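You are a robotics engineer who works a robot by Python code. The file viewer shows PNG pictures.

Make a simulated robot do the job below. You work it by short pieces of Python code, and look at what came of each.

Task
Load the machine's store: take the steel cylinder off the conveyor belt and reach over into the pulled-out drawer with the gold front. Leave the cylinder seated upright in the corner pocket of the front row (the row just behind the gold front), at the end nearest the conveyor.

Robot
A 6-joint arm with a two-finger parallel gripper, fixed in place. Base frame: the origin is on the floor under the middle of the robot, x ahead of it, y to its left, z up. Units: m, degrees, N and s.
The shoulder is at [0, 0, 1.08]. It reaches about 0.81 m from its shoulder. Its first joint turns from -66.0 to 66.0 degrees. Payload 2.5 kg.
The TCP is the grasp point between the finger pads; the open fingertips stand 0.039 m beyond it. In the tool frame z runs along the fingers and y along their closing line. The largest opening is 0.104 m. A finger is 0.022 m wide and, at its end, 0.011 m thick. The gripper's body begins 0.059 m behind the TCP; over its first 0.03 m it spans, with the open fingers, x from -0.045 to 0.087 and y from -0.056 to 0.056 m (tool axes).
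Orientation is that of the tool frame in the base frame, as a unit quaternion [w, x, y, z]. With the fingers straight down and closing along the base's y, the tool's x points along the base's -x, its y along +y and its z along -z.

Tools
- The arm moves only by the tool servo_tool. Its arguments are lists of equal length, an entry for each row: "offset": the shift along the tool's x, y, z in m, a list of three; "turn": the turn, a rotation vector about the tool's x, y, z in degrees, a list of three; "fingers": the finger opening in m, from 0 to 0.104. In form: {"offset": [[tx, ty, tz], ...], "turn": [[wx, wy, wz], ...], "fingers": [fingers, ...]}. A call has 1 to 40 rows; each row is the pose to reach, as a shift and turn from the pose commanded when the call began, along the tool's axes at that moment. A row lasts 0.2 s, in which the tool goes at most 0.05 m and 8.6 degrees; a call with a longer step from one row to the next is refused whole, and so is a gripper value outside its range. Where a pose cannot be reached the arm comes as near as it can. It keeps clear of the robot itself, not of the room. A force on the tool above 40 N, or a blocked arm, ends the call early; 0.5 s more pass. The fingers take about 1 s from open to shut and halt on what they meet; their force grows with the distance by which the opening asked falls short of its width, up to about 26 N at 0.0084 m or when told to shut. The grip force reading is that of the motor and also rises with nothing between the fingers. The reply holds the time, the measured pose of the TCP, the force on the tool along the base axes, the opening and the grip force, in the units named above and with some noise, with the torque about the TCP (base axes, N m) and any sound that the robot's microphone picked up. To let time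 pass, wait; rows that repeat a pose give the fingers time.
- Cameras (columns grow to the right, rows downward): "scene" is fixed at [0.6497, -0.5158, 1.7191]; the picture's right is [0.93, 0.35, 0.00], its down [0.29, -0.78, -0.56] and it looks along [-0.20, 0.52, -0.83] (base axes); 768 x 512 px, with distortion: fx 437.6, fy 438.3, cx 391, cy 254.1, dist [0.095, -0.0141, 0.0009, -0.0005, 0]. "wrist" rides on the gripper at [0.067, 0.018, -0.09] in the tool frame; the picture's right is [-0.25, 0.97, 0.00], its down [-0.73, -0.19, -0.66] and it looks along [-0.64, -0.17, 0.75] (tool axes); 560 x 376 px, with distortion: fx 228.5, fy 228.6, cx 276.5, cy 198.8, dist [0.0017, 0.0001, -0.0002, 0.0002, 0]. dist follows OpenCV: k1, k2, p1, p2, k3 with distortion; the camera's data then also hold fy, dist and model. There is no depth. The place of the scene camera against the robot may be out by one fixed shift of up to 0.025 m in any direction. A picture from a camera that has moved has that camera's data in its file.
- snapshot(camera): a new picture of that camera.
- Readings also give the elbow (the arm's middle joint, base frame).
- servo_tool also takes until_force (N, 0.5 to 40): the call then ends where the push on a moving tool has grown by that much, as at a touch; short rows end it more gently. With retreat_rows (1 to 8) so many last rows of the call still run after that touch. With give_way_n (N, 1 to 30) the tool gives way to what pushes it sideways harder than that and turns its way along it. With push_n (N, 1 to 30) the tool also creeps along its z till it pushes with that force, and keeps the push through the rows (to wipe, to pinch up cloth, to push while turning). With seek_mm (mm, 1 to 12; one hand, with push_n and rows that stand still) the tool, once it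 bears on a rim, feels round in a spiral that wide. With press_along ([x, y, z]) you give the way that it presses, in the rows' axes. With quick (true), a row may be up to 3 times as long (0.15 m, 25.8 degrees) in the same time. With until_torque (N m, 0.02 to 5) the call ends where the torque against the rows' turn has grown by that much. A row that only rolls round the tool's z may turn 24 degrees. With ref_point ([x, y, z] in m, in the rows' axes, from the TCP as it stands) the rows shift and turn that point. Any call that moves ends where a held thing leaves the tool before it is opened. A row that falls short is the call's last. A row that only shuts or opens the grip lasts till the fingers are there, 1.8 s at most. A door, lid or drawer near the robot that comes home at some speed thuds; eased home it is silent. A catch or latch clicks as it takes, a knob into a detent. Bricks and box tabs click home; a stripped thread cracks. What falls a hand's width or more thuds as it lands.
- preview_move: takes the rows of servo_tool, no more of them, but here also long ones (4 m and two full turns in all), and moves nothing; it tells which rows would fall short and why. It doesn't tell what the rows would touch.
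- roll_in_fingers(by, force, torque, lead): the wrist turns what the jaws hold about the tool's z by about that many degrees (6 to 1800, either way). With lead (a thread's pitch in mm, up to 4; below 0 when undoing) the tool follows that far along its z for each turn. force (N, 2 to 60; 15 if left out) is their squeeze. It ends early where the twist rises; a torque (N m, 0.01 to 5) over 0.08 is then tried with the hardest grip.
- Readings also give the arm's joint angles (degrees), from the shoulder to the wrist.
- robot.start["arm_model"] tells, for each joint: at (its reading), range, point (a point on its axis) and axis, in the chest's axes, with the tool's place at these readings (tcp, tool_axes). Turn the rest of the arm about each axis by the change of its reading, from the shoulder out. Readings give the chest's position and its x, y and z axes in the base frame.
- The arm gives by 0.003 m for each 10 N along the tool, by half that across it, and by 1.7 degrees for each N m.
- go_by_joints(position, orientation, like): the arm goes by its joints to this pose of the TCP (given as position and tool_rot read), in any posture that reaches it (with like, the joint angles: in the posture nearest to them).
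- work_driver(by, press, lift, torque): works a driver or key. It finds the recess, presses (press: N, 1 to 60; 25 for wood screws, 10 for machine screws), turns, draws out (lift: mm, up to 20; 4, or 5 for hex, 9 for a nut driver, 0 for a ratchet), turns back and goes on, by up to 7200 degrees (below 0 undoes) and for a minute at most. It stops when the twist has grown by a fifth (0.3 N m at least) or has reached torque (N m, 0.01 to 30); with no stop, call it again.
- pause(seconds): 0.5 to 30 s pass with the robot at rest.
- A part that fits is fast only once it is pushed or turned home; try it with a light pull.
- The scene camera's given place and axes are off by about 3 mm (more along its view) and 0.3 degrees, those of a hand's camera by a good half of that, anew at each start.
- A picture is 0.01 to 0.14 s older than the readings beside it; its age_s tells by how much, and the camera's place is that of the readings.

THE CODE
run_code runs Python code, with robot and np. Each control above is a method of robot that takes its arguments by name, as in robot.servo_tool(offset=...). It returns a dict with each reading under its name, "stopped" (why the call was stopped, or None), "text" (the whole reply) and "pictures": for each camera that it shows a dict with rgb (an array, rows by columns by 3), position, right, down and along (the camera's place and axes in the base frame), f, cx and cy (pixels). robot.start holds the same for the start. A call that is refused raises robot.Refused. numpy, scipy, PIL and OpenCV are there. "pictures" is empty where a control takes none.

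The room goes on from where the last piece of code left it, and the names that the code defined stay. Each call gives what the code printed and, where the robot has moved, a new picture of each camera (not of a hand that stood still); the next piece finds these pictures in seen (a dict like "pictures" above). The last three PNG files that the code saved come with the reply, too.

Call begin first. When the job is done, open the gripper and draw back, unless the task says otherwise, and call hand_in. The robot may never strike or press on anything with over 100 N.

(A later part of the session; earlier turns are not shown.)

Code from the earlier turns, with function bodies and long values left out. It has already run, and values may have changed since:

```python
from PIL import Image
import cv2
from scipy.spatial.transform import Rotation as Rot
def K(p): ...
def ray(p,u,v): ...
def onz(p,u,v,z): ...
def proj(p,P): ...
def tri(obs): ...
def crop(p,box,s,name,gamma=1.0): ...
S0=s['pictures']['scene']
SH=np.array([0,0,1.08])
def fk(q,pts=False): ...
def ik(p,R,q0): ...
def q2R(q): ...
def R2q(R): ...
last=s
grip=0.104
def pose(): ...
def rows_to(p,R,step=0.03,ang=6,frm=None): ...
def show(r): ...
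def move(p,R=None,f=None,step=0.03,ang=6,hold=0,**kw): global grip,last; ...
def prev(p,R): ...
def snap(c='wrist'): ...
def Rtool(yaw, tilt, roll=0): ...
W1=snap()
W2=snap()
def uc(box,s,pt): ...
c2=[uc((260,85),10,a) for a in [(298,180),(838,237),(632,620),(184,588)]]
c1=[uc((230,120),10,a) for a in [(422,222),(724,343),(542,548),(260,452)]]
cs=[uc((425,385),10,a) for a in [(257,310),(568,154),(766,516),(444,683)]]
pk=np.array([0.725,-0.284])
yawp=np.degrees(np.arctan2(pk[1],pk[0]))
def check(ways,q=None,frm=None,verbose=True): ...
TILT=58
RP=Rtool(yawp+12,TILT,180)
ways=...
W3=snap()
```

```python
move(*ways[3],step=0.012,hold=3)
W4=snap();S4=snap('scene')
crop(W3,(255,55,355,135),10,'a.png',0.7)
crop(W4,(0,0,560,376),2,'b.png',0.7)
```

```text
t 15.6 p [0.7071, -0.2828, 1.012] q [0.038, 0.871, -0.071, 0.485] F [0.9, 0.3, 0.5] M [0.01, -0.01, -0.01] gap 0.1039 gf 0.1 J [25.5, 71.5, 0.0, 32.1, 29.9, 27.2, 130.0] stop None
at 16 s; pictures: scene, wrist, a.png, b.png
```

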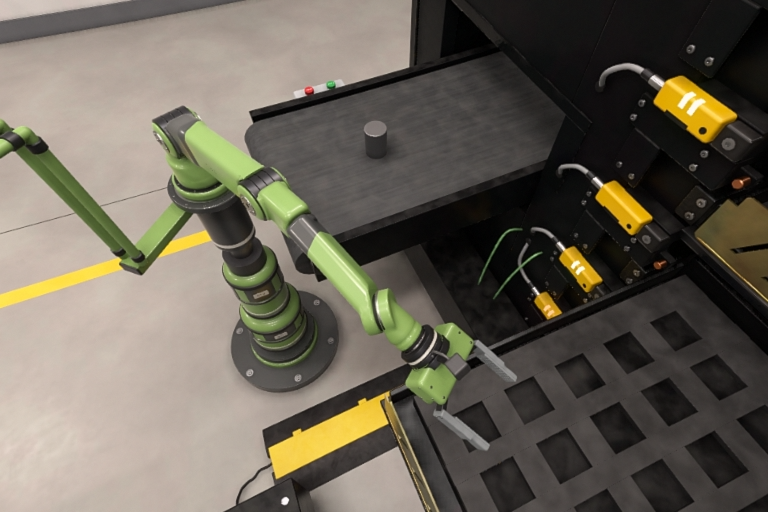

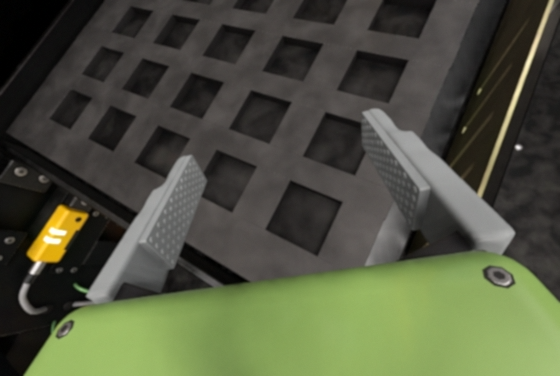

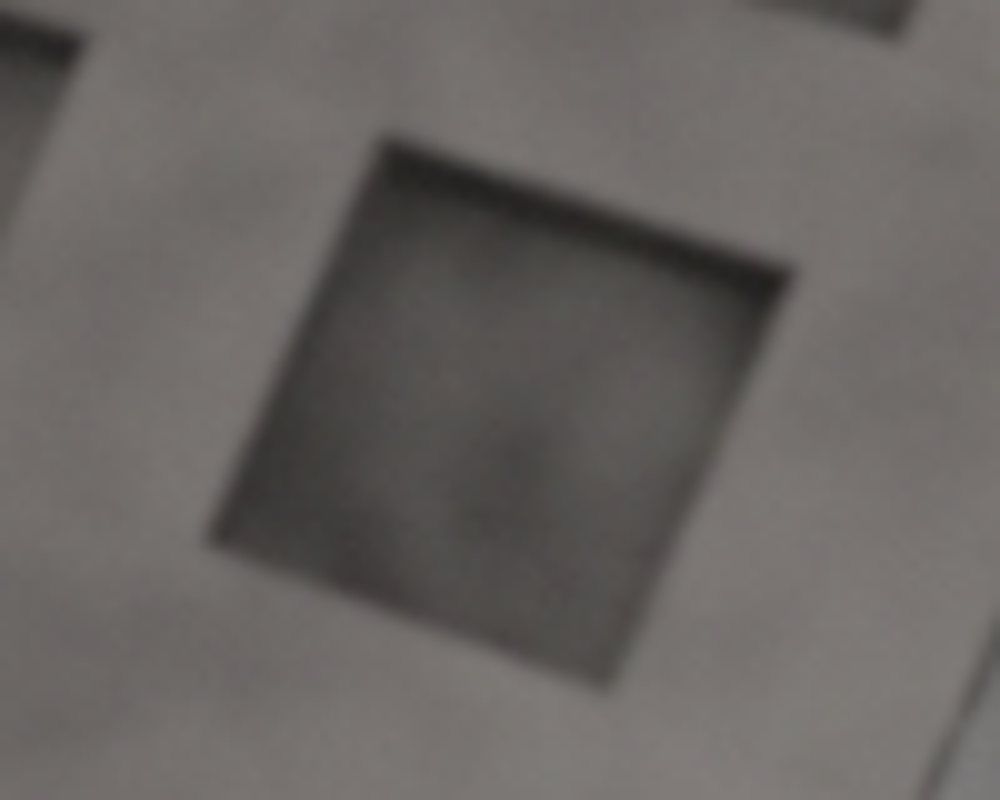

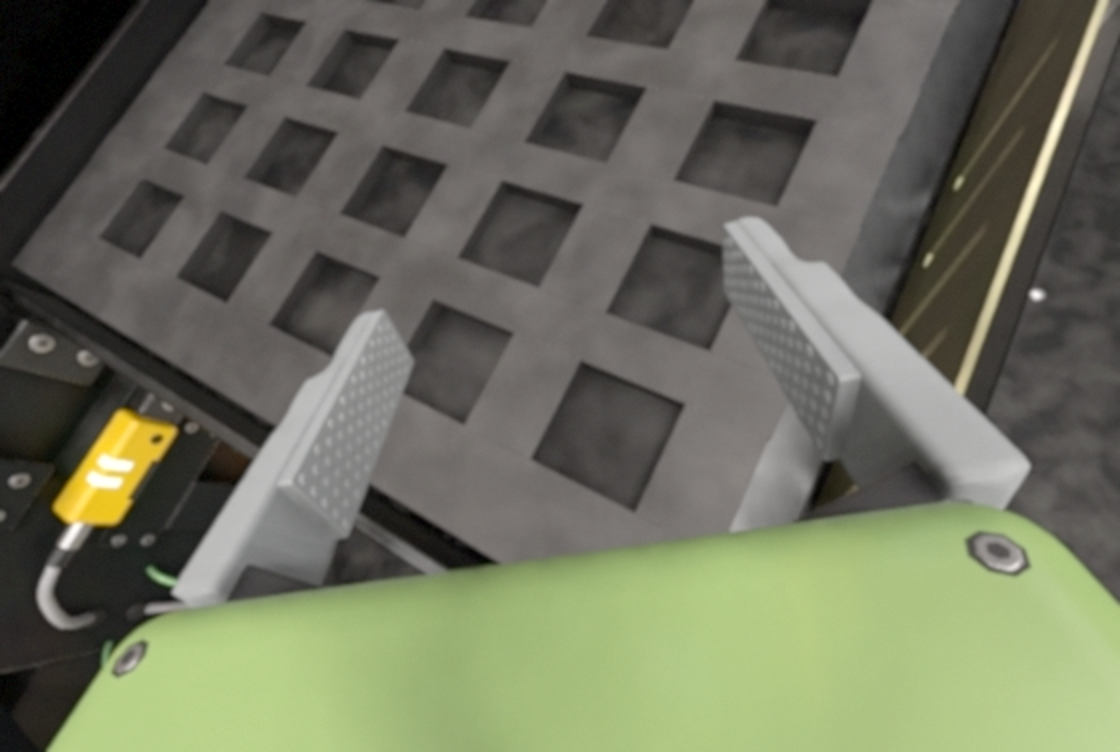

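```python
crop(W4,(255,175,355,260),10,'a.png',0.7)
crop(W3,(300,0,480,230),5,'b.png',0.6)
crop(W2,(160,0,300,300),4,'c.png',0.6)
```

```text
at 16 s; pictures: a.png, b.png, c.png
```

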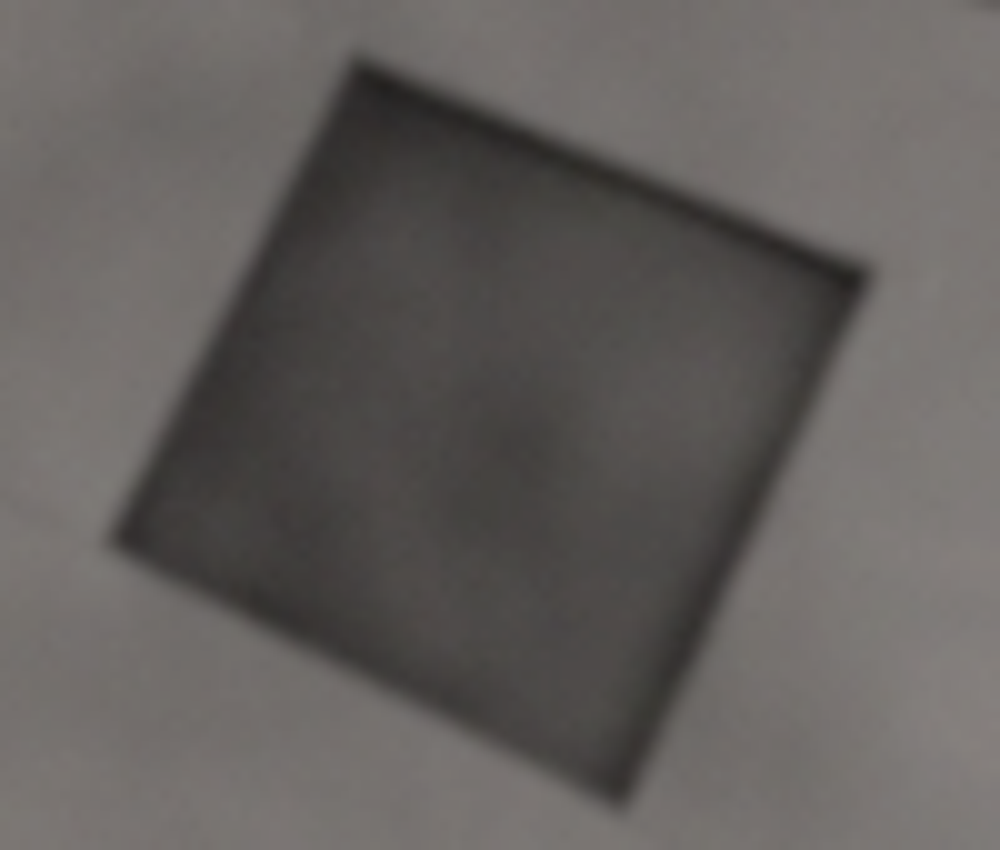

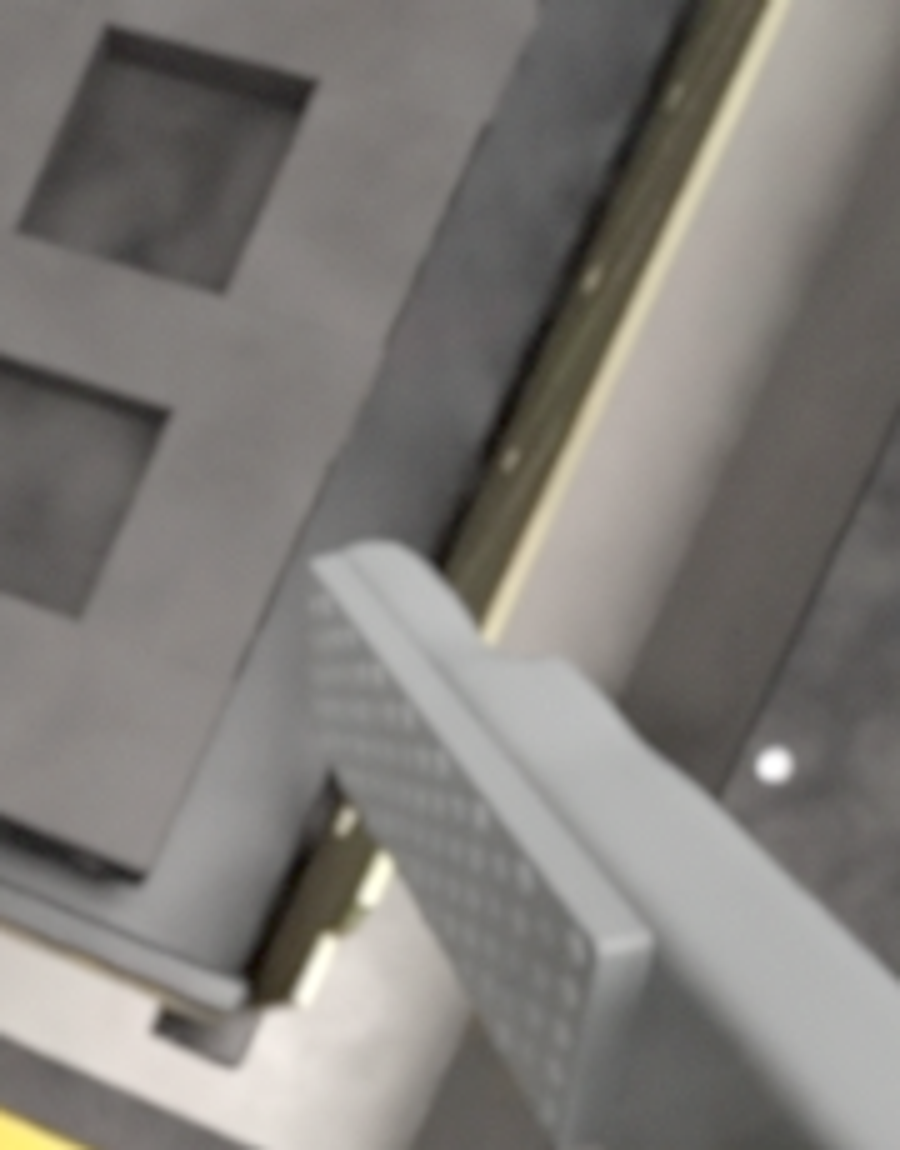

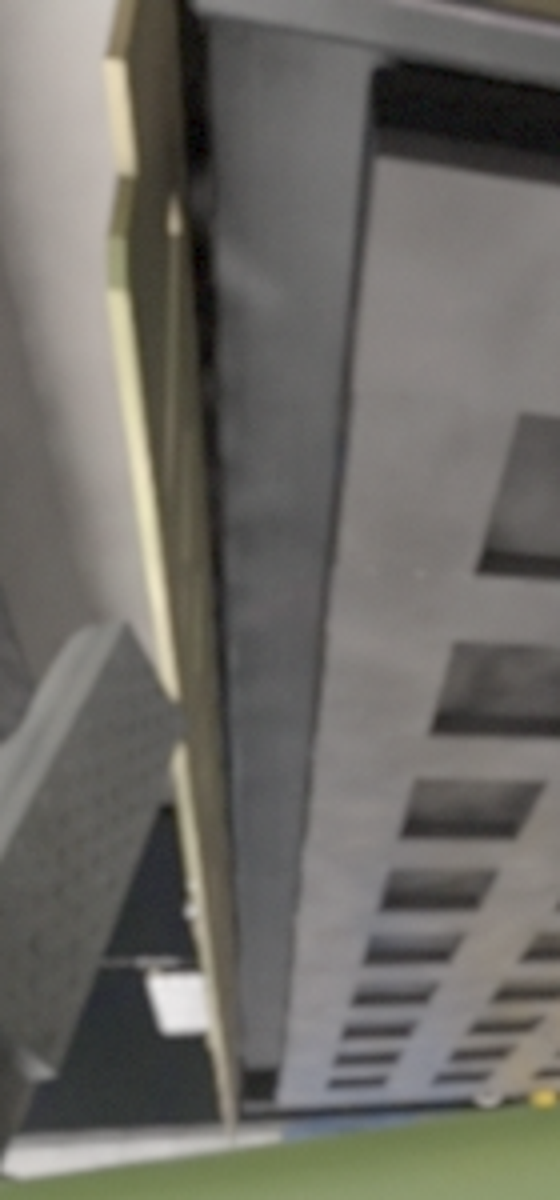

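```python
c3=[uc((255,55),10,a) for a in [(612,697),(203,542),(385,130),(800,267)]]
c4=[uc((255,175),10,a) for a in [(625,815),(105,542),(355,52),(877,268)]]
PC=[]
for i in range(4):
    X,e=tri([(W2,*c2[i]),(W1,*c1[i]),(W3,*c3[i]),(W4,*c4[i])]);PC.append(X)
    print(X,np.round(e,4), onz(S0,*cs[i],X[2])-X, tri([(W3,*c3[i]),(W4,*c4[i])])[0])
PC=np.array(PC);print(PC.mean(0),[np.linalg.norm(PC[i]-PC[(i+1)%4]) for i in range(4)])
L=[(W2,uc((160,0),4,(117,290)),uc((160,0),4,(165,660))),(W3,uc((300,0),5,(778,0)),uc((300,0),5,(490,630))),(W4,uc((0,0),2,(1100,0)),uc((0,0),2,(960,390)))]
for z in (0.88,0.9,0.92,0.94):
    print(z,[[float(round(onz(p,*q,z)[:2].sum(),4)) for q in (a,b)] for p,a,b in L])
print('end',tri([(W2,*uc((160,0),4,(115,55))),(W3,*uc((300,0),5,(303,1003)))]))
print('side',tri([(W2,*uc((160,0),4,(200,5))),(W3,*uc((300,0),5,(243,990))),(W1,*uc((0,0),2,(495,155)))]))
```

```text
[ 0.6765 -0.2866  0.8642] [0.0011 0.0017 0.0014 0.0018] [0.0014 0.0079 0.    ] [ 0.6775 -0.2854  0.8604]
[ 0.7233 -0.2406  0.8629] [0.0008 0.0019 0.0013 0.0016] [0.0018 0.0108 0.    ] [ 0.7245 -0.239   0.8603]
[ 0.7698 -0.2866  0.8624] [0.001  0.0015 0.0008 0.0018] [0.0035 0.008  0.    ] [ 0.7705 -0.2854  0.8618]
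[ 0.7239 -0.3327  0.8625] [0.001  0.0013 0.0009 0.0014] [0.0022 0.0063 0.    ] [ 0.7249 -0.332   0.8604]
[ 0.7234 -0.2866  0.863 ] [np.float64(0.06566956987466703), np.float64(0.06542743345854597), np.float64(0.06507242542188788), np.float64(0.06610810587539726)]
0.88 [[0.2473, 0.2469], [0.2509, 0.2501], [0.2423, 0.2392]]
0.9 [[0.2521, 0.2518], [0.255, 0.2543], [0.2532, 0.2503]]
0.92 [[0.257, 0.2567], [0.2592, 0.2584], [0.2641, 0.2615]]
0.94 [[0.2618, 0.2616], [0.2633, 0.2626], [0.2749, 0.2726]]
end (array([ 0.5543, -0.2969,  0.894 ]), [0.00013952053257574554, 0.00013952053257578267])
side (array([ 0.5633, -0.2907,  0.8595]), [0.0018716107581642806, 0.0014248417705587184, 0.0012413948521123287])
at 16 s; pictures: none, as the robot has not moved
```

```python
from PIL import ImageDraw
pk=np.array([0.7238,-0.286])
def overlay(p,box,s,name,segs,gamma=0.7,shift=np.zeros(3)):
    crop(p,box,s,name,gamma);im=Image.open(name);d=ImageDraw.Draw(im)
    for P,col in segs:
        uv=(proj(p,np.array(P)+shift)+.5-np.array(box[:2]))*s
        d.line([tuple(a) for a in uv],fill=col,width=1)
    im.save(name)
SHF=np.array([0.002,0.008,0])
p0,R0=pose()
segs=[]
for z,col in ((-0.059,'red'),(-0.089,'blue')):
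    segs.append(([p0+R0@np.array([x,y,z]) for x,y in [(-.045,-.056),(.045,-.056),(.045,.056),(-.045,.056),(-.045,-.056)]],col))
for sg in (-1,1):
    segs.append(([p0+R0@np.array([x,sg*.052,z]) for x,z in [(-.011,-.02),(-.011,.039),(.011,.039),(.011,-.02)]],'cyan'))
overlay(S4,(370,290,540,470),6,'a.png',segs,shift=SHF)
for z in (0.85,0.9):
  c=onz(S0,376,151,z)
  for tilt in (55,58):
   for hd in (0,20,40,60,80):
    R=Rtool(hd,tilt,180);p=c+[0,0,.055]-0.02*R[:,2]
    o=[]
    for q0 in ([-45,20,0,130,40,40,130],[-45,20,0,130,-40,40,-130],[-45,20,0,130,-40,-60,-130],[-45,20,0,130,40,-60,130]):
        q,e=ik(p,R,q0)
        if e<.5 and np.round(q).astype(int).tolist() not in o:o.append(np.round(q).astype(int).tolist())
    print(z,tilt,hd,o)
```

```text
0.85 55 0 []
0.85 55 20 []
0.85 55 40 [[-58, 42, 0, 140, 36, -67, -161]]
0.85 55 60 [[-44, 42, 0, 140, 146, 67, -19], [-44, 42, 0, 140, 3, -67, -162]]
0.85 55 80 [[-32, 43, 0, 133, 114, 61, -12], [-32, 43, 0, 133, -34, -61, -160]]
0.85 58 0 []
0.85 58 20 []
0.85 58 40 [[-59, 44, 0, 141, 39, -74, -158]]
0.85 58 60 [[-44, 44, 0, 141, 144, 74, -23], [-44, 44, 0, 141, 5, -74, -161]]
0.85 58 80 [[-32, 45, 0, 133, 112, 67, -17], [-32, 45, 0, 133, -31, -67, -160]]
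0.9 55 0 []
0.9 55 20 [[-61, 31, 0, 141, -149, 57, -23], [-61, 31, 0, 141, 61, -57, -172]]
0.9 55 40 [[-48, 30, 0, 146, 24, -60, -165]]
0.9 55 60 [[-32, 30, 0, 144, 134, 58, -12], [-32, 30, 0, 144, -15, -58, -161]]
0.9 55 80 [[-22, 33, 0, 134, 98, 57, -1], [-22, 33, 0, 134, -52, -57, -150]]
0.9 58 0 []
0.9 58 20 [[-62, 33, 0, 142, -152, 63, -22], [-62, 33, 0, 142, 62, -63, -167]]
0.9 58 40 []
0.9 58 60 [[-31, 32, 0, 145, 133, 65, -16], [-31, 32, 0, 145, -12, -65, -161]]
0.9 58 80 [[-21, 34, 0, 135, 98, 62, -6], [-21, 34, 0, 135, -49, -62, -152]]
at 16 s; pictures: a.png
```

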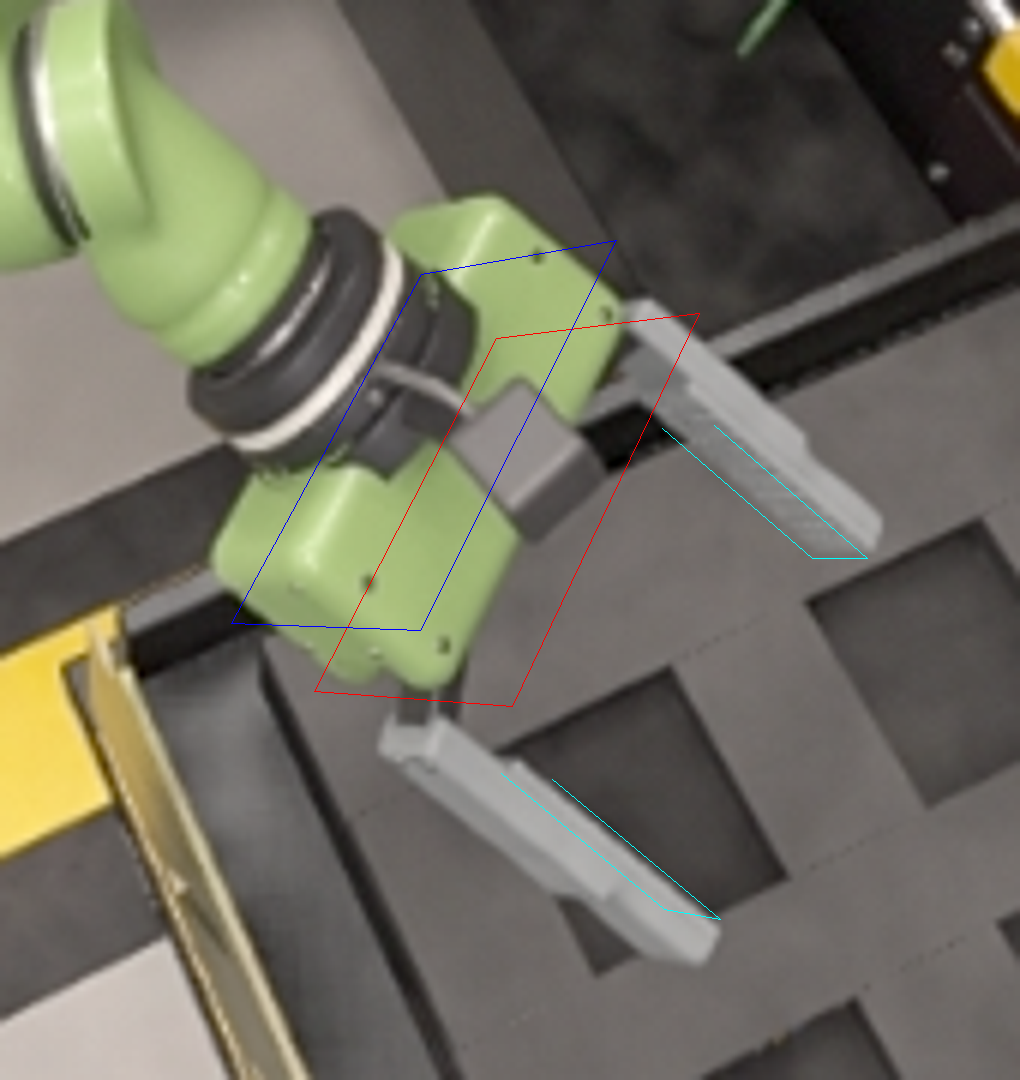

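```python
def cyl(phi,r,z,dy,tilt=TILT):
    return np.array([r*np.cos(np.radians(phi)),r*np.sin(np.radians(phi)),z]),Rtool(phi+dy,tilt,180)
def rows_path(ways,step=0.025,ang=5):
    p0,R0=pose();pa,Ra=p0,R0;O=[];T=[]
    for p,R in ways:
        o,t=rows_to(p,R,step,ang,(pa,Ra))
        for a,b in zip(o,t):
            pp=pa+Ra@np.array(a);RR=Ra@Rot.from_rotvec(np.radians(b)).as_matrix()
            O.append(list(map(float,R0.T@(pp-p0))));T.append(list(map(float,np.degrees(Rot.from_matrix(R0.T@RR).as_rotvec()))))
        pa,Ra=np.array(p,float),R
    return O,T
def path(ways,step=0.025,ang=5,hold=0,**kw):
    global last
    O,T=rows_path(ways,step,ang);O+=[O[-1]]*hold;T+=[T[-1]]*hold
    assert len(O)<=40,len(O)
    last=robot.servo_tool(offset=O,turn=T,fingers=[grip]*len(O),**kw);show(last);return last
ways=[cyl(-20,0.68,1.08,18),cyl(-10,0.58,1.11,22),cyl(5,0.5,1.11,25),cyl(20,0.46,1.11,25),cyl(35,0.43,1.11,25)]
check(ways)
O,T=rows_path(ways);print(len(O));print(robot.preview_move(offset=O,turn=T,fingers=[grip]*len(O))['text'])
```

```text
4 [26. 47.  0. 69. 62. 25. 93.] maxstep 14.1 err 0.0 elbow [ 0.2337 -0.1145  1.2847] wrist [ 0.4622 -0.2264  1.1904]
6 [19. 29.  0. 96. 81. 30. 66.] maxstep 7.0 err 0.0 elbow [ 0.1751 -0.0605  1.3544] wrist [ 0.3982 -0.1375  1.2204]
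6 [  7.  19.   0. 114.  88.  36.  50.] maxstep 4.0 err 0.0 elbow [ 0.1302 -0.017   1.384 ] wrist [ 0.3449 -0.0449  1.2204]
5 [ -6.  13.   0. 123.  91.  38.  44.] maxstep 3.0 err 0.0 elbow [0.1007 0.0105 1.3952] wrist [0.3072 0.0323 1.2204]
4 [-20.   9.   0. 129.  92.  40.  41.] maxstep 3.8 err 0.0 elbow [0.0735 0.026  1.4018] wrist [0.2638 0.0935 1.2204]
30
every row is in reach
at 16 s; pictures: scene, wrist
```

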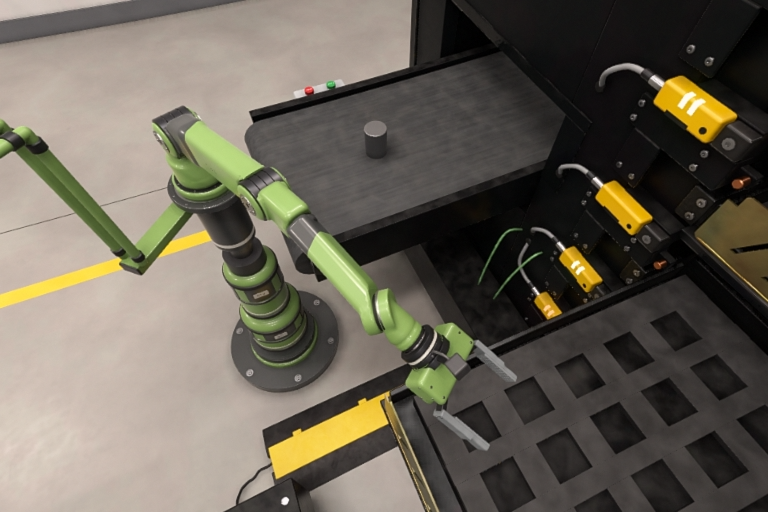

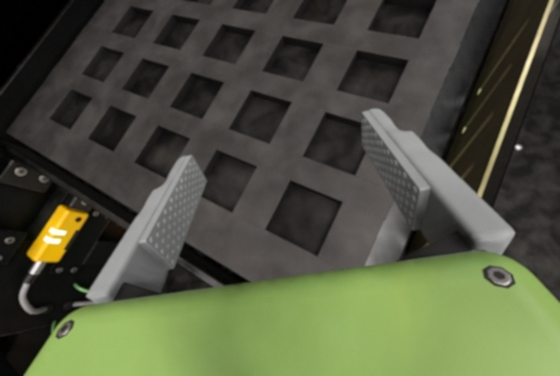

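```python
path(ways,hold=3)
W5=snap();crop(W5,(0,0,560,376),2,'b.png',0.7)
```

```text
t 22.3 p [0.3548, 0.2494, 1.1091] q [-0.241, 0.759, 0.438, 0.418] F [-0.3, 0.0, 0.5] M [-0.01, 0.01, 0.01] gap 0.1039 gf 0.1 J [-20.0, 9.6, 0.0, 128.1, 92.5, 39.1, 40.8] stop None
at 22 s; pictures: scene, wrist, b.png
```

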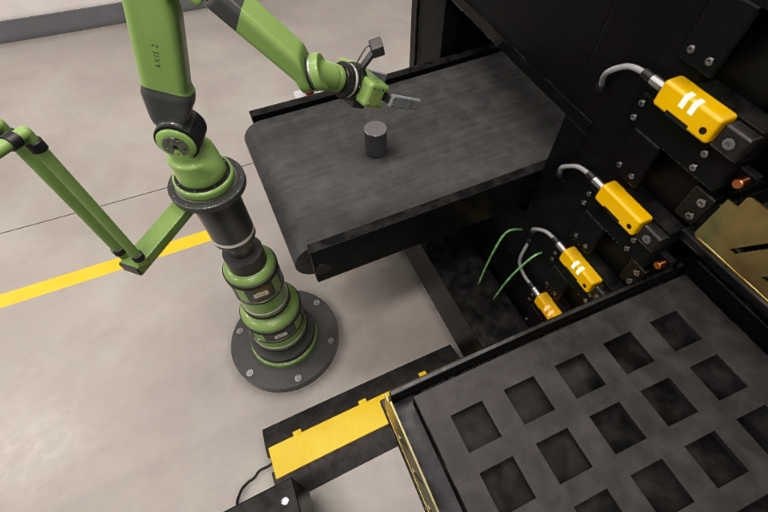

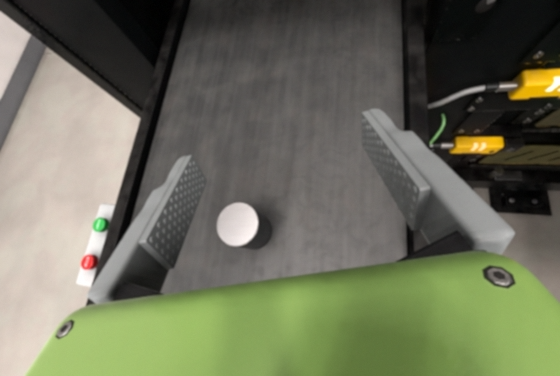

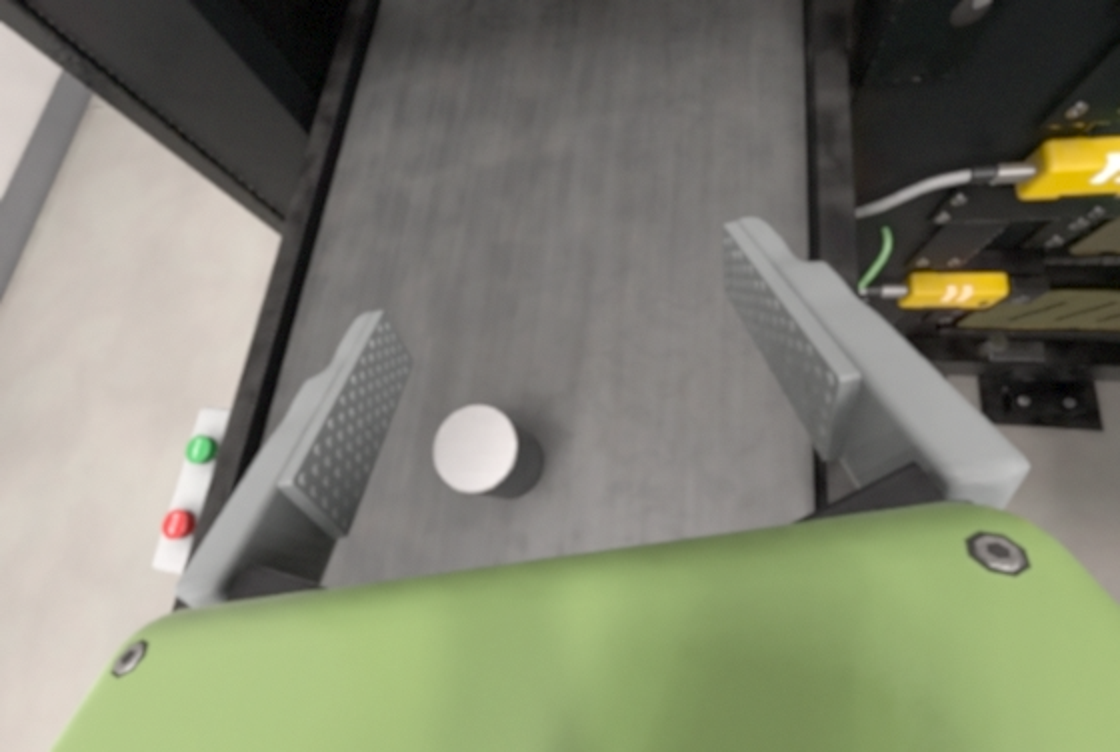

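```python
def blob(p,u,v,rad=45,frac=.5):
    g=p['rgb'].astype(float).mean(2);g=cv2.resize(g,None,fx=4,fy=4,interpolation=cv2.INTER_CUBIC)
    U,V=int(u*4),int(v*4);top=np.median(g[V-10:V+10,U-10:U+10]);bg=np.median(g[max(0,V-rad*4):V+rad*4,max(0,U-rad*4):U+rad*4])
    m=(g>bg+(top-bg)*frac).astype(np.uint8);n,l=cv2.connectedComponents(m);m=(l==l[V,U]).astype(np.uint8)
    c=max(cv2.findContours(m,cv2.RETR_EXTERNAL,cv2.CHAIN_APPROX_NONE)[0],key=len)[:,0].astype(float)
    return (c+.5)/4-.5
def circ(p,c,z):
    P=np.array([onz(p,*a,z) for a in c[::4]])[:,:2]
    A=np.c_[2*P,np.ones(len(P))];x=np.linalg.lstsq(A,(P**2).sum(1),rcond=None)[0]
    r=np.sqrt(x[2]+x[0]**2+x[1]**2);return x[:2],2*r,np.std(np.linalg.norm(P-x[:2],axis=1))
b5=blob(W5,238,224);print(b5.mean(0))
S0s=dict(S0);S0s['position']=S0['position']-SHF
tops=uc((345,110),14,(425,262))
X,e=tri([(W5,*b5.mean(0)),(S0s,*tops)]);print(X,e)
print(circ(W5,b5,X[2]))
for h in (0.06,0.07,0.08):
    print(h,(proj(S0s,X-[0,0,h])+.5-[345,110])*14-(proj(S0s,X)+.5-[345,110])*14)
```

```text
[237.0871 223.8589]
[0.2924 0.3056 0.9562] [0.0035633232079219793, 0.003563323207921859]
(array([0.2957, 0.3075]), np.float64(0.05241459725424809), np.float64(0.00016475083519868725))
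0.06 [[  9.1042 251.0505]]
0.07 [[ 10.5386 290.7309]]
0.08 [[ 11.9507 329.8319]]
at 22 s; pictures: none, as the robot has not moved
```

```python
cc=np.array([0.2957,0.3075])
for hd in (66,72,78,84):
    R=Rtool(hd,TILT,180);g=np.r_[cc,0.934]-0.02*R[:,2]
    print(hd);check([(g+[0,0,.08],R),(g,R)])
RG=Rtool(76,TILT,180)
move(np.r_[cc,1.02]-0.03*RG[:,2],RG,step=0.015,ang=4,hold=3)
W6=snap();crop(W6,(0,0,560,376),2,'b.png',0.7)
```

```text
66
4 [-31.  20.   0. 141. 121.  50.   3.] maxstep 10.1 err 0.0 elbow [0.1184 0.0712 1.3809] wrist [0.2169 0.1304 1.135 ]
3 [-31.  38.   0. 142. 126.  68. -18.] maxstep 8.0 err 0.0 elbow [0.1911 0.1149 1.3248] wrist [0.2169 0.1304 1.055 ]
72
4 [-28.  21.   0. 138. 109.  52.   7.] maxstep 8.9 err 0.0 elbow [0.1283 0.067  1.3778] wrist [0.2358 0.1232 1.135 ]
3 [-28.  38.   0. 139. 116.  66. -15.] maxstep 8.4 err 0.0 elbow [0.1991 0.1039 1.3233] wrist [0.2358 0.1232 1.055 ]
78
4 [-25.  23.   0. 135.  97.  55.  10.] maxstep 8.2 err 0.0 elbow [0.1384 0.0639 1.3739] wrist [0.2554 0.1179 1.135 ]
3 [-25.  39.   0. 136. 106.  64. -12.] maxstep 8.2 err 0.0 elbow [0.2062 0.0951 1.321 ] wrist [0.2554 0.1179 1.055 ]
84
5 [-23.  24.   0. 131.  86.  58.  13.] maxstep 6.1 err 0.0 elbow [0.1488 0.062  1.3692] wrist [0.2754 0.1147 1.135 ]
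3 [-23.  39.   0. 132.  96.  63.  -8.] maxstep 7.6 err 0.0 elbow [0.2127 0.0886 1.3178] wrist [0.2754 0.1147 1.055 ]
t 24.4 p [0.2892, 0.2825, 1.0355] q [-0.298, 0.69, 0.538, 0.382] F [-0.9, 0.6, 0.2] M [0.02, 0.01, -0.01] gap 0.1039 gf 0.2 J [-24.1, 19.6, 0.0, 136.6, 97.6, 53.5, 12.1] stop None
at 24 s; pictures: scene, wrist, b.png
```

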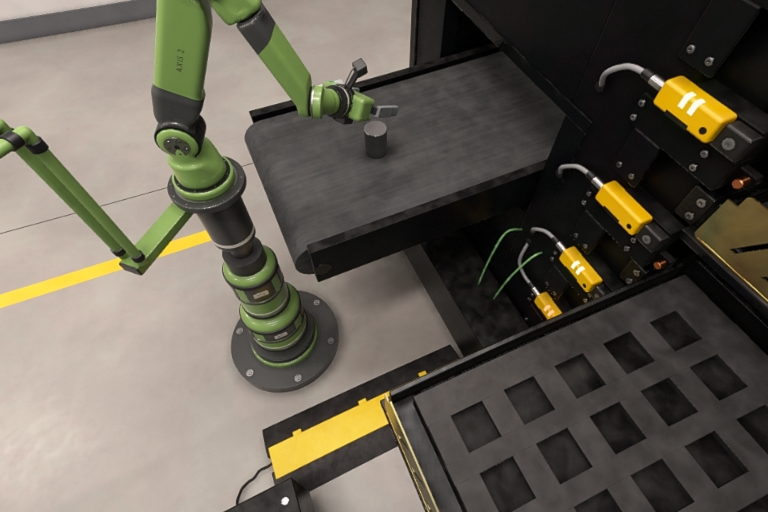

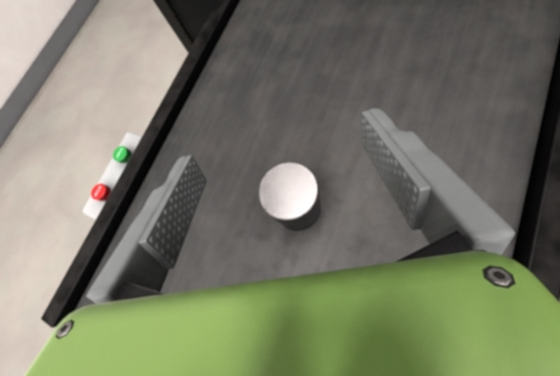

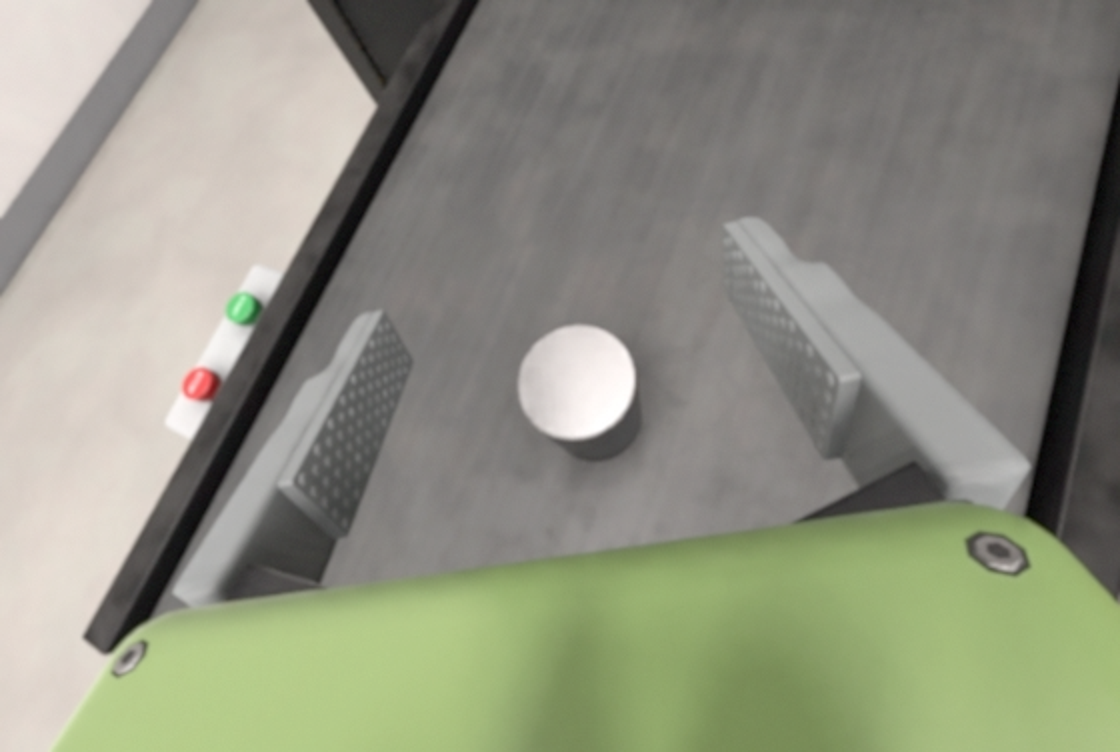

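```python
b6=blob(W6,288,190,60)
for z in (0.945,0.95,0.955,0.96,0.965): print(z,circ(W5,b5,z),circ(W6,b6,z))
move(np.r_[circ(W6,b6,0.955)[0],0.965]-0.03*RG[:,2],RG,step=0.012,hold=3)
W7=snap();crop(W7,(140,60,460,300),3,'b.png',0.8)
```

```text
0.945 (array([0.2934, 0.3119]), np.float64(0.054698100400497565), np.float64(0.00017192839775244078)) (array([0.2905, 0.3128]), np.float64(0.05272373950704305), np.float64(0.00022671328697414437))
0.95 (array([0.2944, 0.3099]), np.float64(0.05367799408940917), np.float64(0.00016872197481786362)) (array([0.2906, 0.3109]), np.float64(0.05135995938528978), np.float64(0.00022084900122727096))
0.955 (array([0.2955, 0.3079]), np.float64(0.05265788777831739), np.float64(0.00016551555188327685)) (array([0.2908, 0.3091]), np.float64(0.04999617926353466), np.float64(0.00021498471548039505))
0.96 (array([0.2965, 0.306 ]), np.float64(0.051637781467236014), np.float64(0.00016230912894869362)) (array([0.291 , 0.3072]), np.float64(0.048632399141775806), np.float64(0.0002091204297335219))
0.965 (array([0.2976, 0.304 ]), np.float64(0.05061767515613935), np.float64(0.00015910270601410723)) (array([0.2911, 0.3053]), np.float64(0.047268619020018186), np.float64(0.00020325614398665056))
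t 26.1 p [0.2844, 0.2848, 0.9792] q [-0.299, 0.689, 0.538, 0.382] F [-0.1, -0.9, -0.4] M [0.01, -0.01, -0.01] gap 0.1039 gf 0.1 J [-25.1, 30.6, 0.0, 138.9, 106.8, 60.6, -5.8] stop None
at 26 s; pictures: scene, wrist, b.png
```

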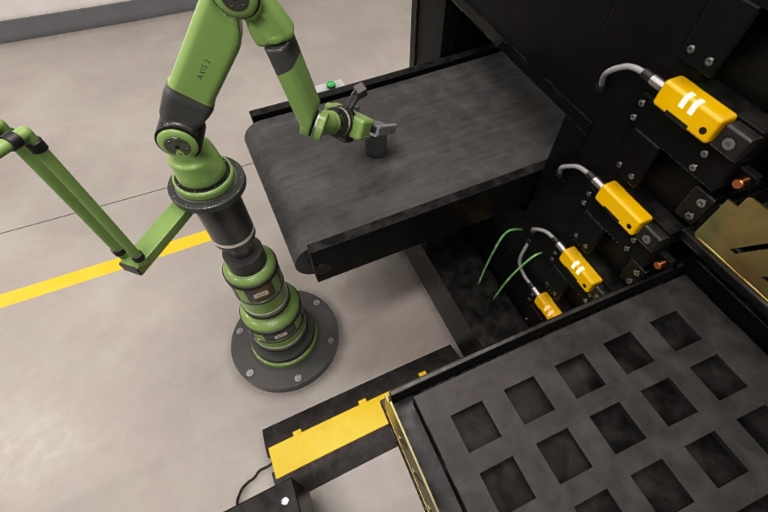

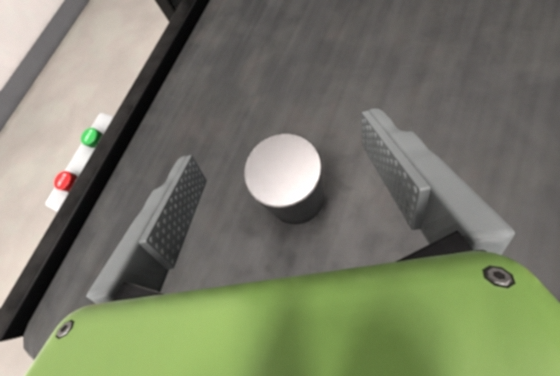

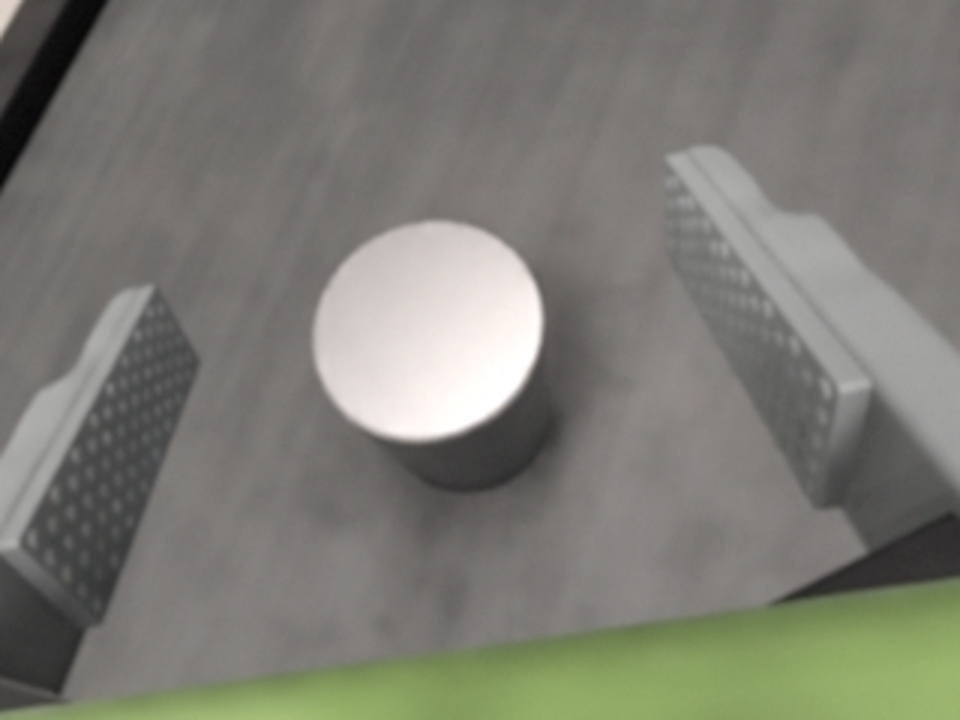

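```python
b7=blob(W7,283,170,75)
for z in (0.92,0.925,0.93,0.935,0.94,0.945): print(z,[ (np.round(a[0],4).tolist(),round(float(a[1]),4)) for a in (circ(W5,b5,z),circ(W6,b6,z),circ(W7,b7,z))])
```

```text
0.92 [([0.2881, 0.3217], 0.0598), ([0.2897, 0.3222], 0.0595), ([0.2892, 0.3202], 0.0605)]
0.925 [([0.2892, 0.3198], 0.0588), ([0.2899, 0.3204], 0.0582), ([0.2893, 0.3178], 0.0586)]
0.93 [([0.2902, 0.3178], 0.0578), ([0.29, 0.3185], 0.0568), ([0.2894, 0.3153], 0.0568)]
0.935 [([0.2913, 0.3158], 0.0567), ([0.2902, 0.3166], 0.0555), ([0.2895, 0.3129], 0.0549)]
0.94 [([0.2923, 0.3138], 0.0557), ([0.2903, 0.3147], 0.0541), ([0.2896, 0.3105], 0.0531)]
0.945 [([0.2934, 0.3119], 0.0547), ([0.2905, 0.3128], 0.0527), ([0.2896, 0.308], 0.0512)]
at 26 s; pictures: none, as the robot has not moved
```

```python
zt=0.923;c7,D7,_=circ(W7,b7,zt);print(c7,D7)
th=np.linspace(0,2*np.pi,90)
def ring(c,z,D): return np.c_[c[0]+D/2*np.cos(th),c[1]+D/2*np.sin(th),np.full(len(th),z)]
overlay(W7,(230,120,350,240),8,'a.png',[(ring(c7,zt,D7),'red'),(ring(c7,zt-.07,D7),'yellow'),(ring(c7,zt-.08,D7),'cyan'),(ring(c7,zt-.09,D7),'magenta')])
o,d=ray(S0,*tops);Xc=np.r_[c7,zt];sh=(o+d*((Xc-o)@d))-Xc;print(sh)
overlay(S0,(345,110,405,170),14,'b.png',[(ring(c7,zt,D7),'red'),(ring(c7,zt-.07,D7),'yellow'),(ring(c7,zt-.08,D7),'cyan'),(ring(c7,zt-.09,D7),'magenta')],shift=sh)
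```

```text
[0.2893 0.3188] 0.0593721051656808
[-0.0063  0.0122  0.0163]
at 26 s; pictures: a.png, b.png
```

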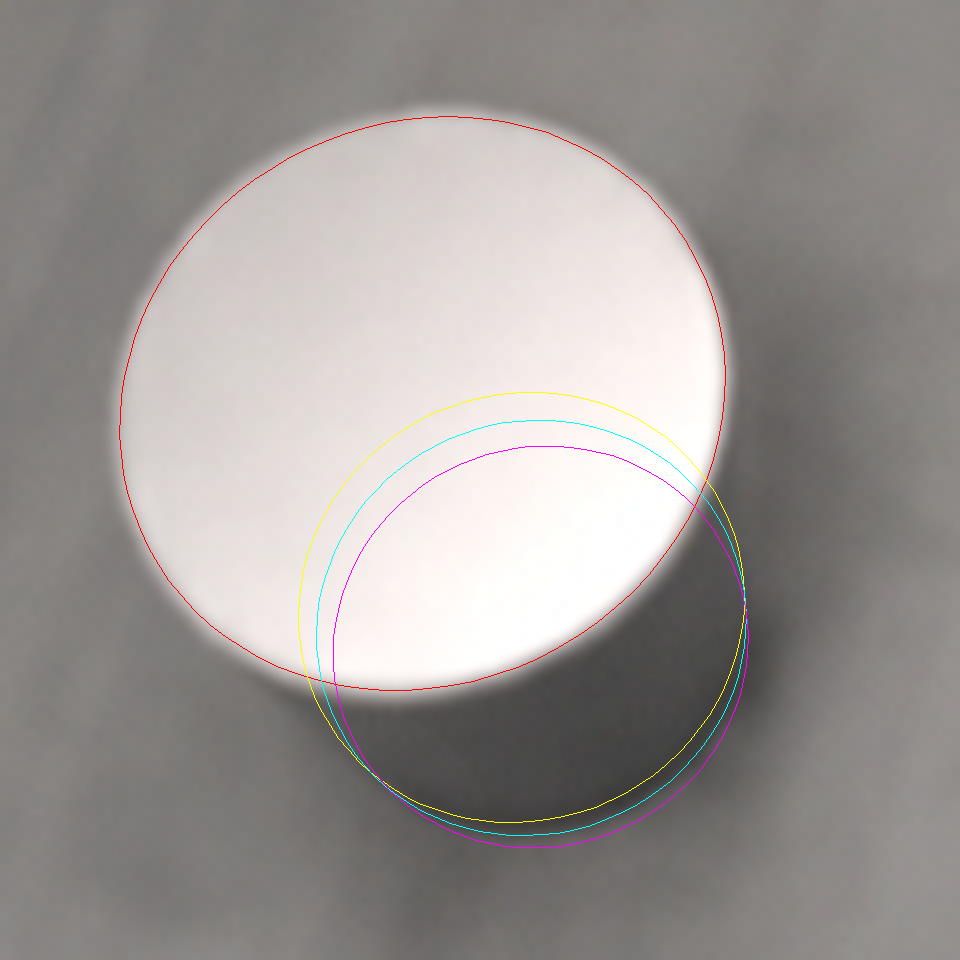

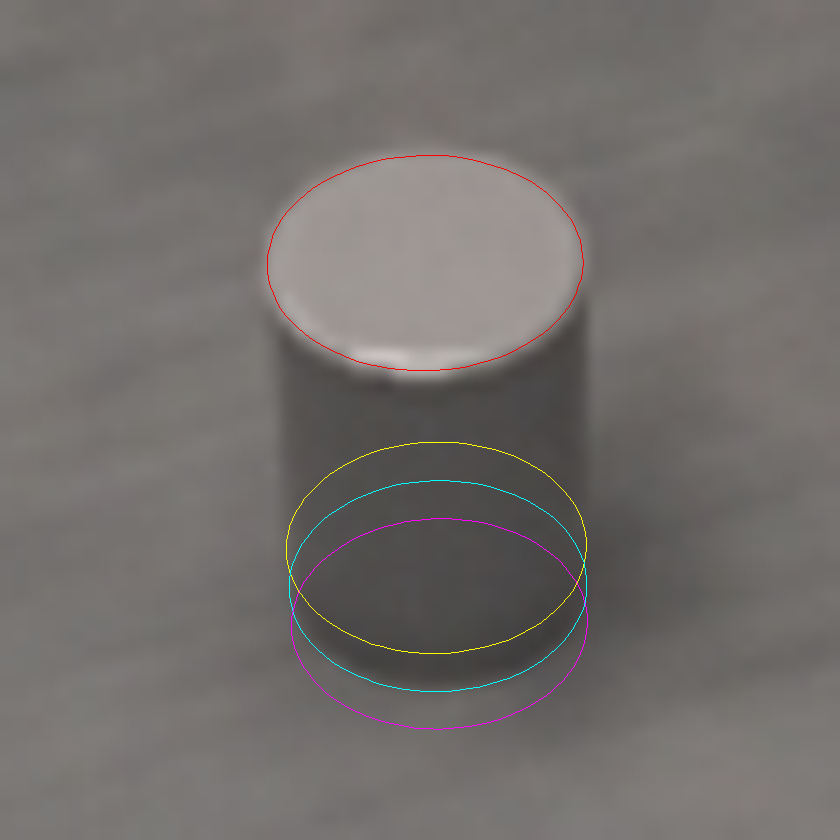

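```python
cc=np.array([0.2895,0.3195]);G=np.r_[cc,0.900]
check([(G-0.02*RG[:,2],RG)])
move(G-0.02*RG[:,2],RG,step=0.008,hold=3,until_force=8)
W8=snap();b8=blob(W8,277,125,110)
for z in (0.918,0.923,0.928):print(z,circ(W8,b8,z))
p0,R0=pose();print(R0.T@(np.r_[circ(W8,b8,.923)[0],0.9]-p0))
```

```text
3 [-28.  46.   0. 136. 114.  69. -20.] maxstep 5.8 err 0.0 elbow [0.2239 0.1213 1.2916] wrist [0.2426 0.1314 1.021 ]
t 29.7 p [0.287, 0.304, 0.9109] q [-0.298, 0.69, 0.538, 0.382] F [0.4, -0.2, -0.4] M [-0.04, 0.0, -0.04] gap 0.1039 gf 0.0 J [-28.4, 45.6, 0.0, 135.5, 113.9, 69.1, -19.9] stop None
0.918 (array([0.2882, 0.3234]), np.float64(0.06407229472618417), np.float64(0.00015931310364540512))
0.923 (array([0.2884, 0.32  ]), np.float64(0.0607421338776229), np.float64(0.0001510327968031273))
0.928 (array([0.2886, 0.3167]), np.float64(0.057411973029062785), np.float64(0.00014275248996085184))
[-0.0008 -0.0026  0.0193]
at 30 s; pictures: scene, wrist
```

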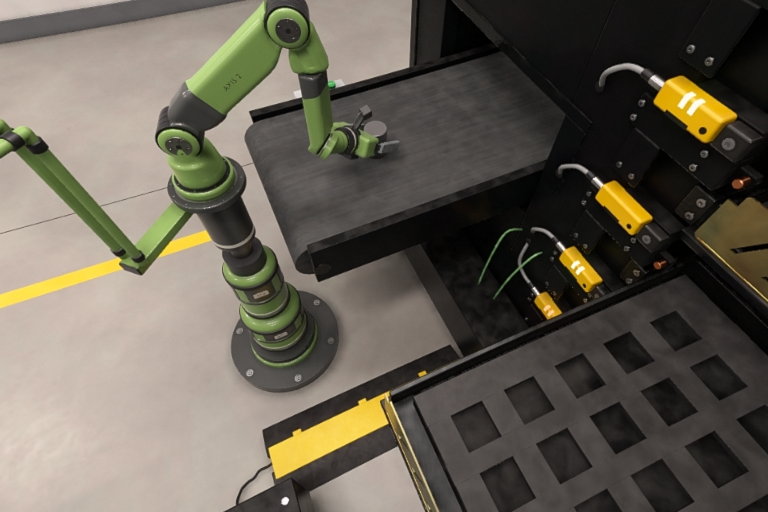

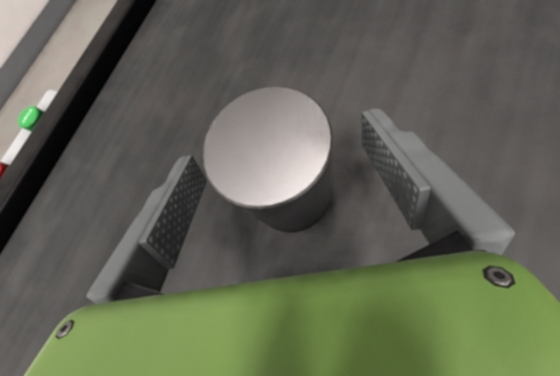

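```python
p0,R0=pose()
segs=[]
for sg in (-1,1):
    segs.append(([p0+R0@np.array([x,sg*.052,z]) for x,z in [(-.011,-.015),(-.011,.039),(.011,.039),(.011,-.015)]],'cyan'))
overlay(W8,(120,70,450,280),4,'a.png',segs+[(ring(circ(W8,b8,.924)[0],.924,.06),'red'),(ring(circ(W8,b8,.924)[0],.844,.06),'yellow')])
print(R0.T@(W8['position']-p0))
```

```text
[ 0.0654  0.0162 -0.0902]
at 30 s; pictures: a.png
```

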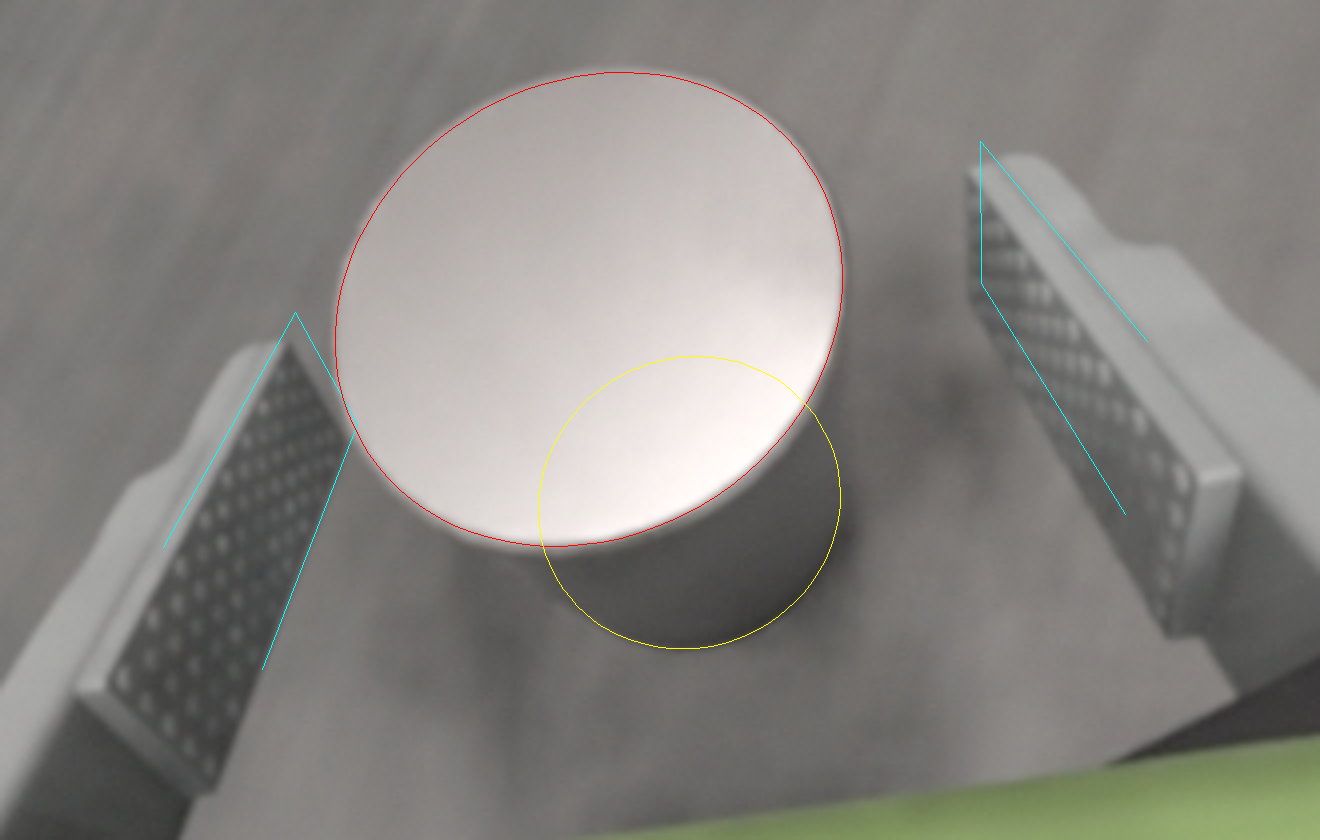

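```python
fs=[0.095,0.085,0.075,0.068,0.064,0.061,0.058,0.054,0.05,0.04,0.0,0.0,0.0]
last=robot.servo_tool(offset=[[0,-0.0012,0]]*len(fs),turn=[[0,0,0]]*len(fs),fingers=fs);grip=0.0;show(last)
last=robot.pause(seconds=1.0);show(last);PG=pose()
W9=snap();b9=blob(W9,277,125,110);print(circ(W9,b9,.924))
```

```text
t 33.2 p [0.2884, 0.3034, 0.9111] q [-0.298, 0.69, 0.538, 0.382] F [5.2, -0.3, -0.1] M [-0.29, 0.12, 0.09] gap 0.0595 gf 25.7 J [-28.4, 45.6, 0.0, 135.4, 114.1, 68.9, -19.8] stop None
t 34.2 p [0.2885, 0.3034, 0.9111] q [-0.298, 0.69, 0.539, 0.381] F [4.9, 0.0, 0.3] M [0.12, -0.09, -0.23] gap 0.0595 gf 25.3 J [-28.4, 45.5, 0.0, 135.3, 114.0, 68.7, -19.5] stop None
(array([0.2891, 0.3203]), np.float64(0.06056903412150681), np.float64(0.00019436641270496535))
at 34 s; pictures: scene, wrist
```

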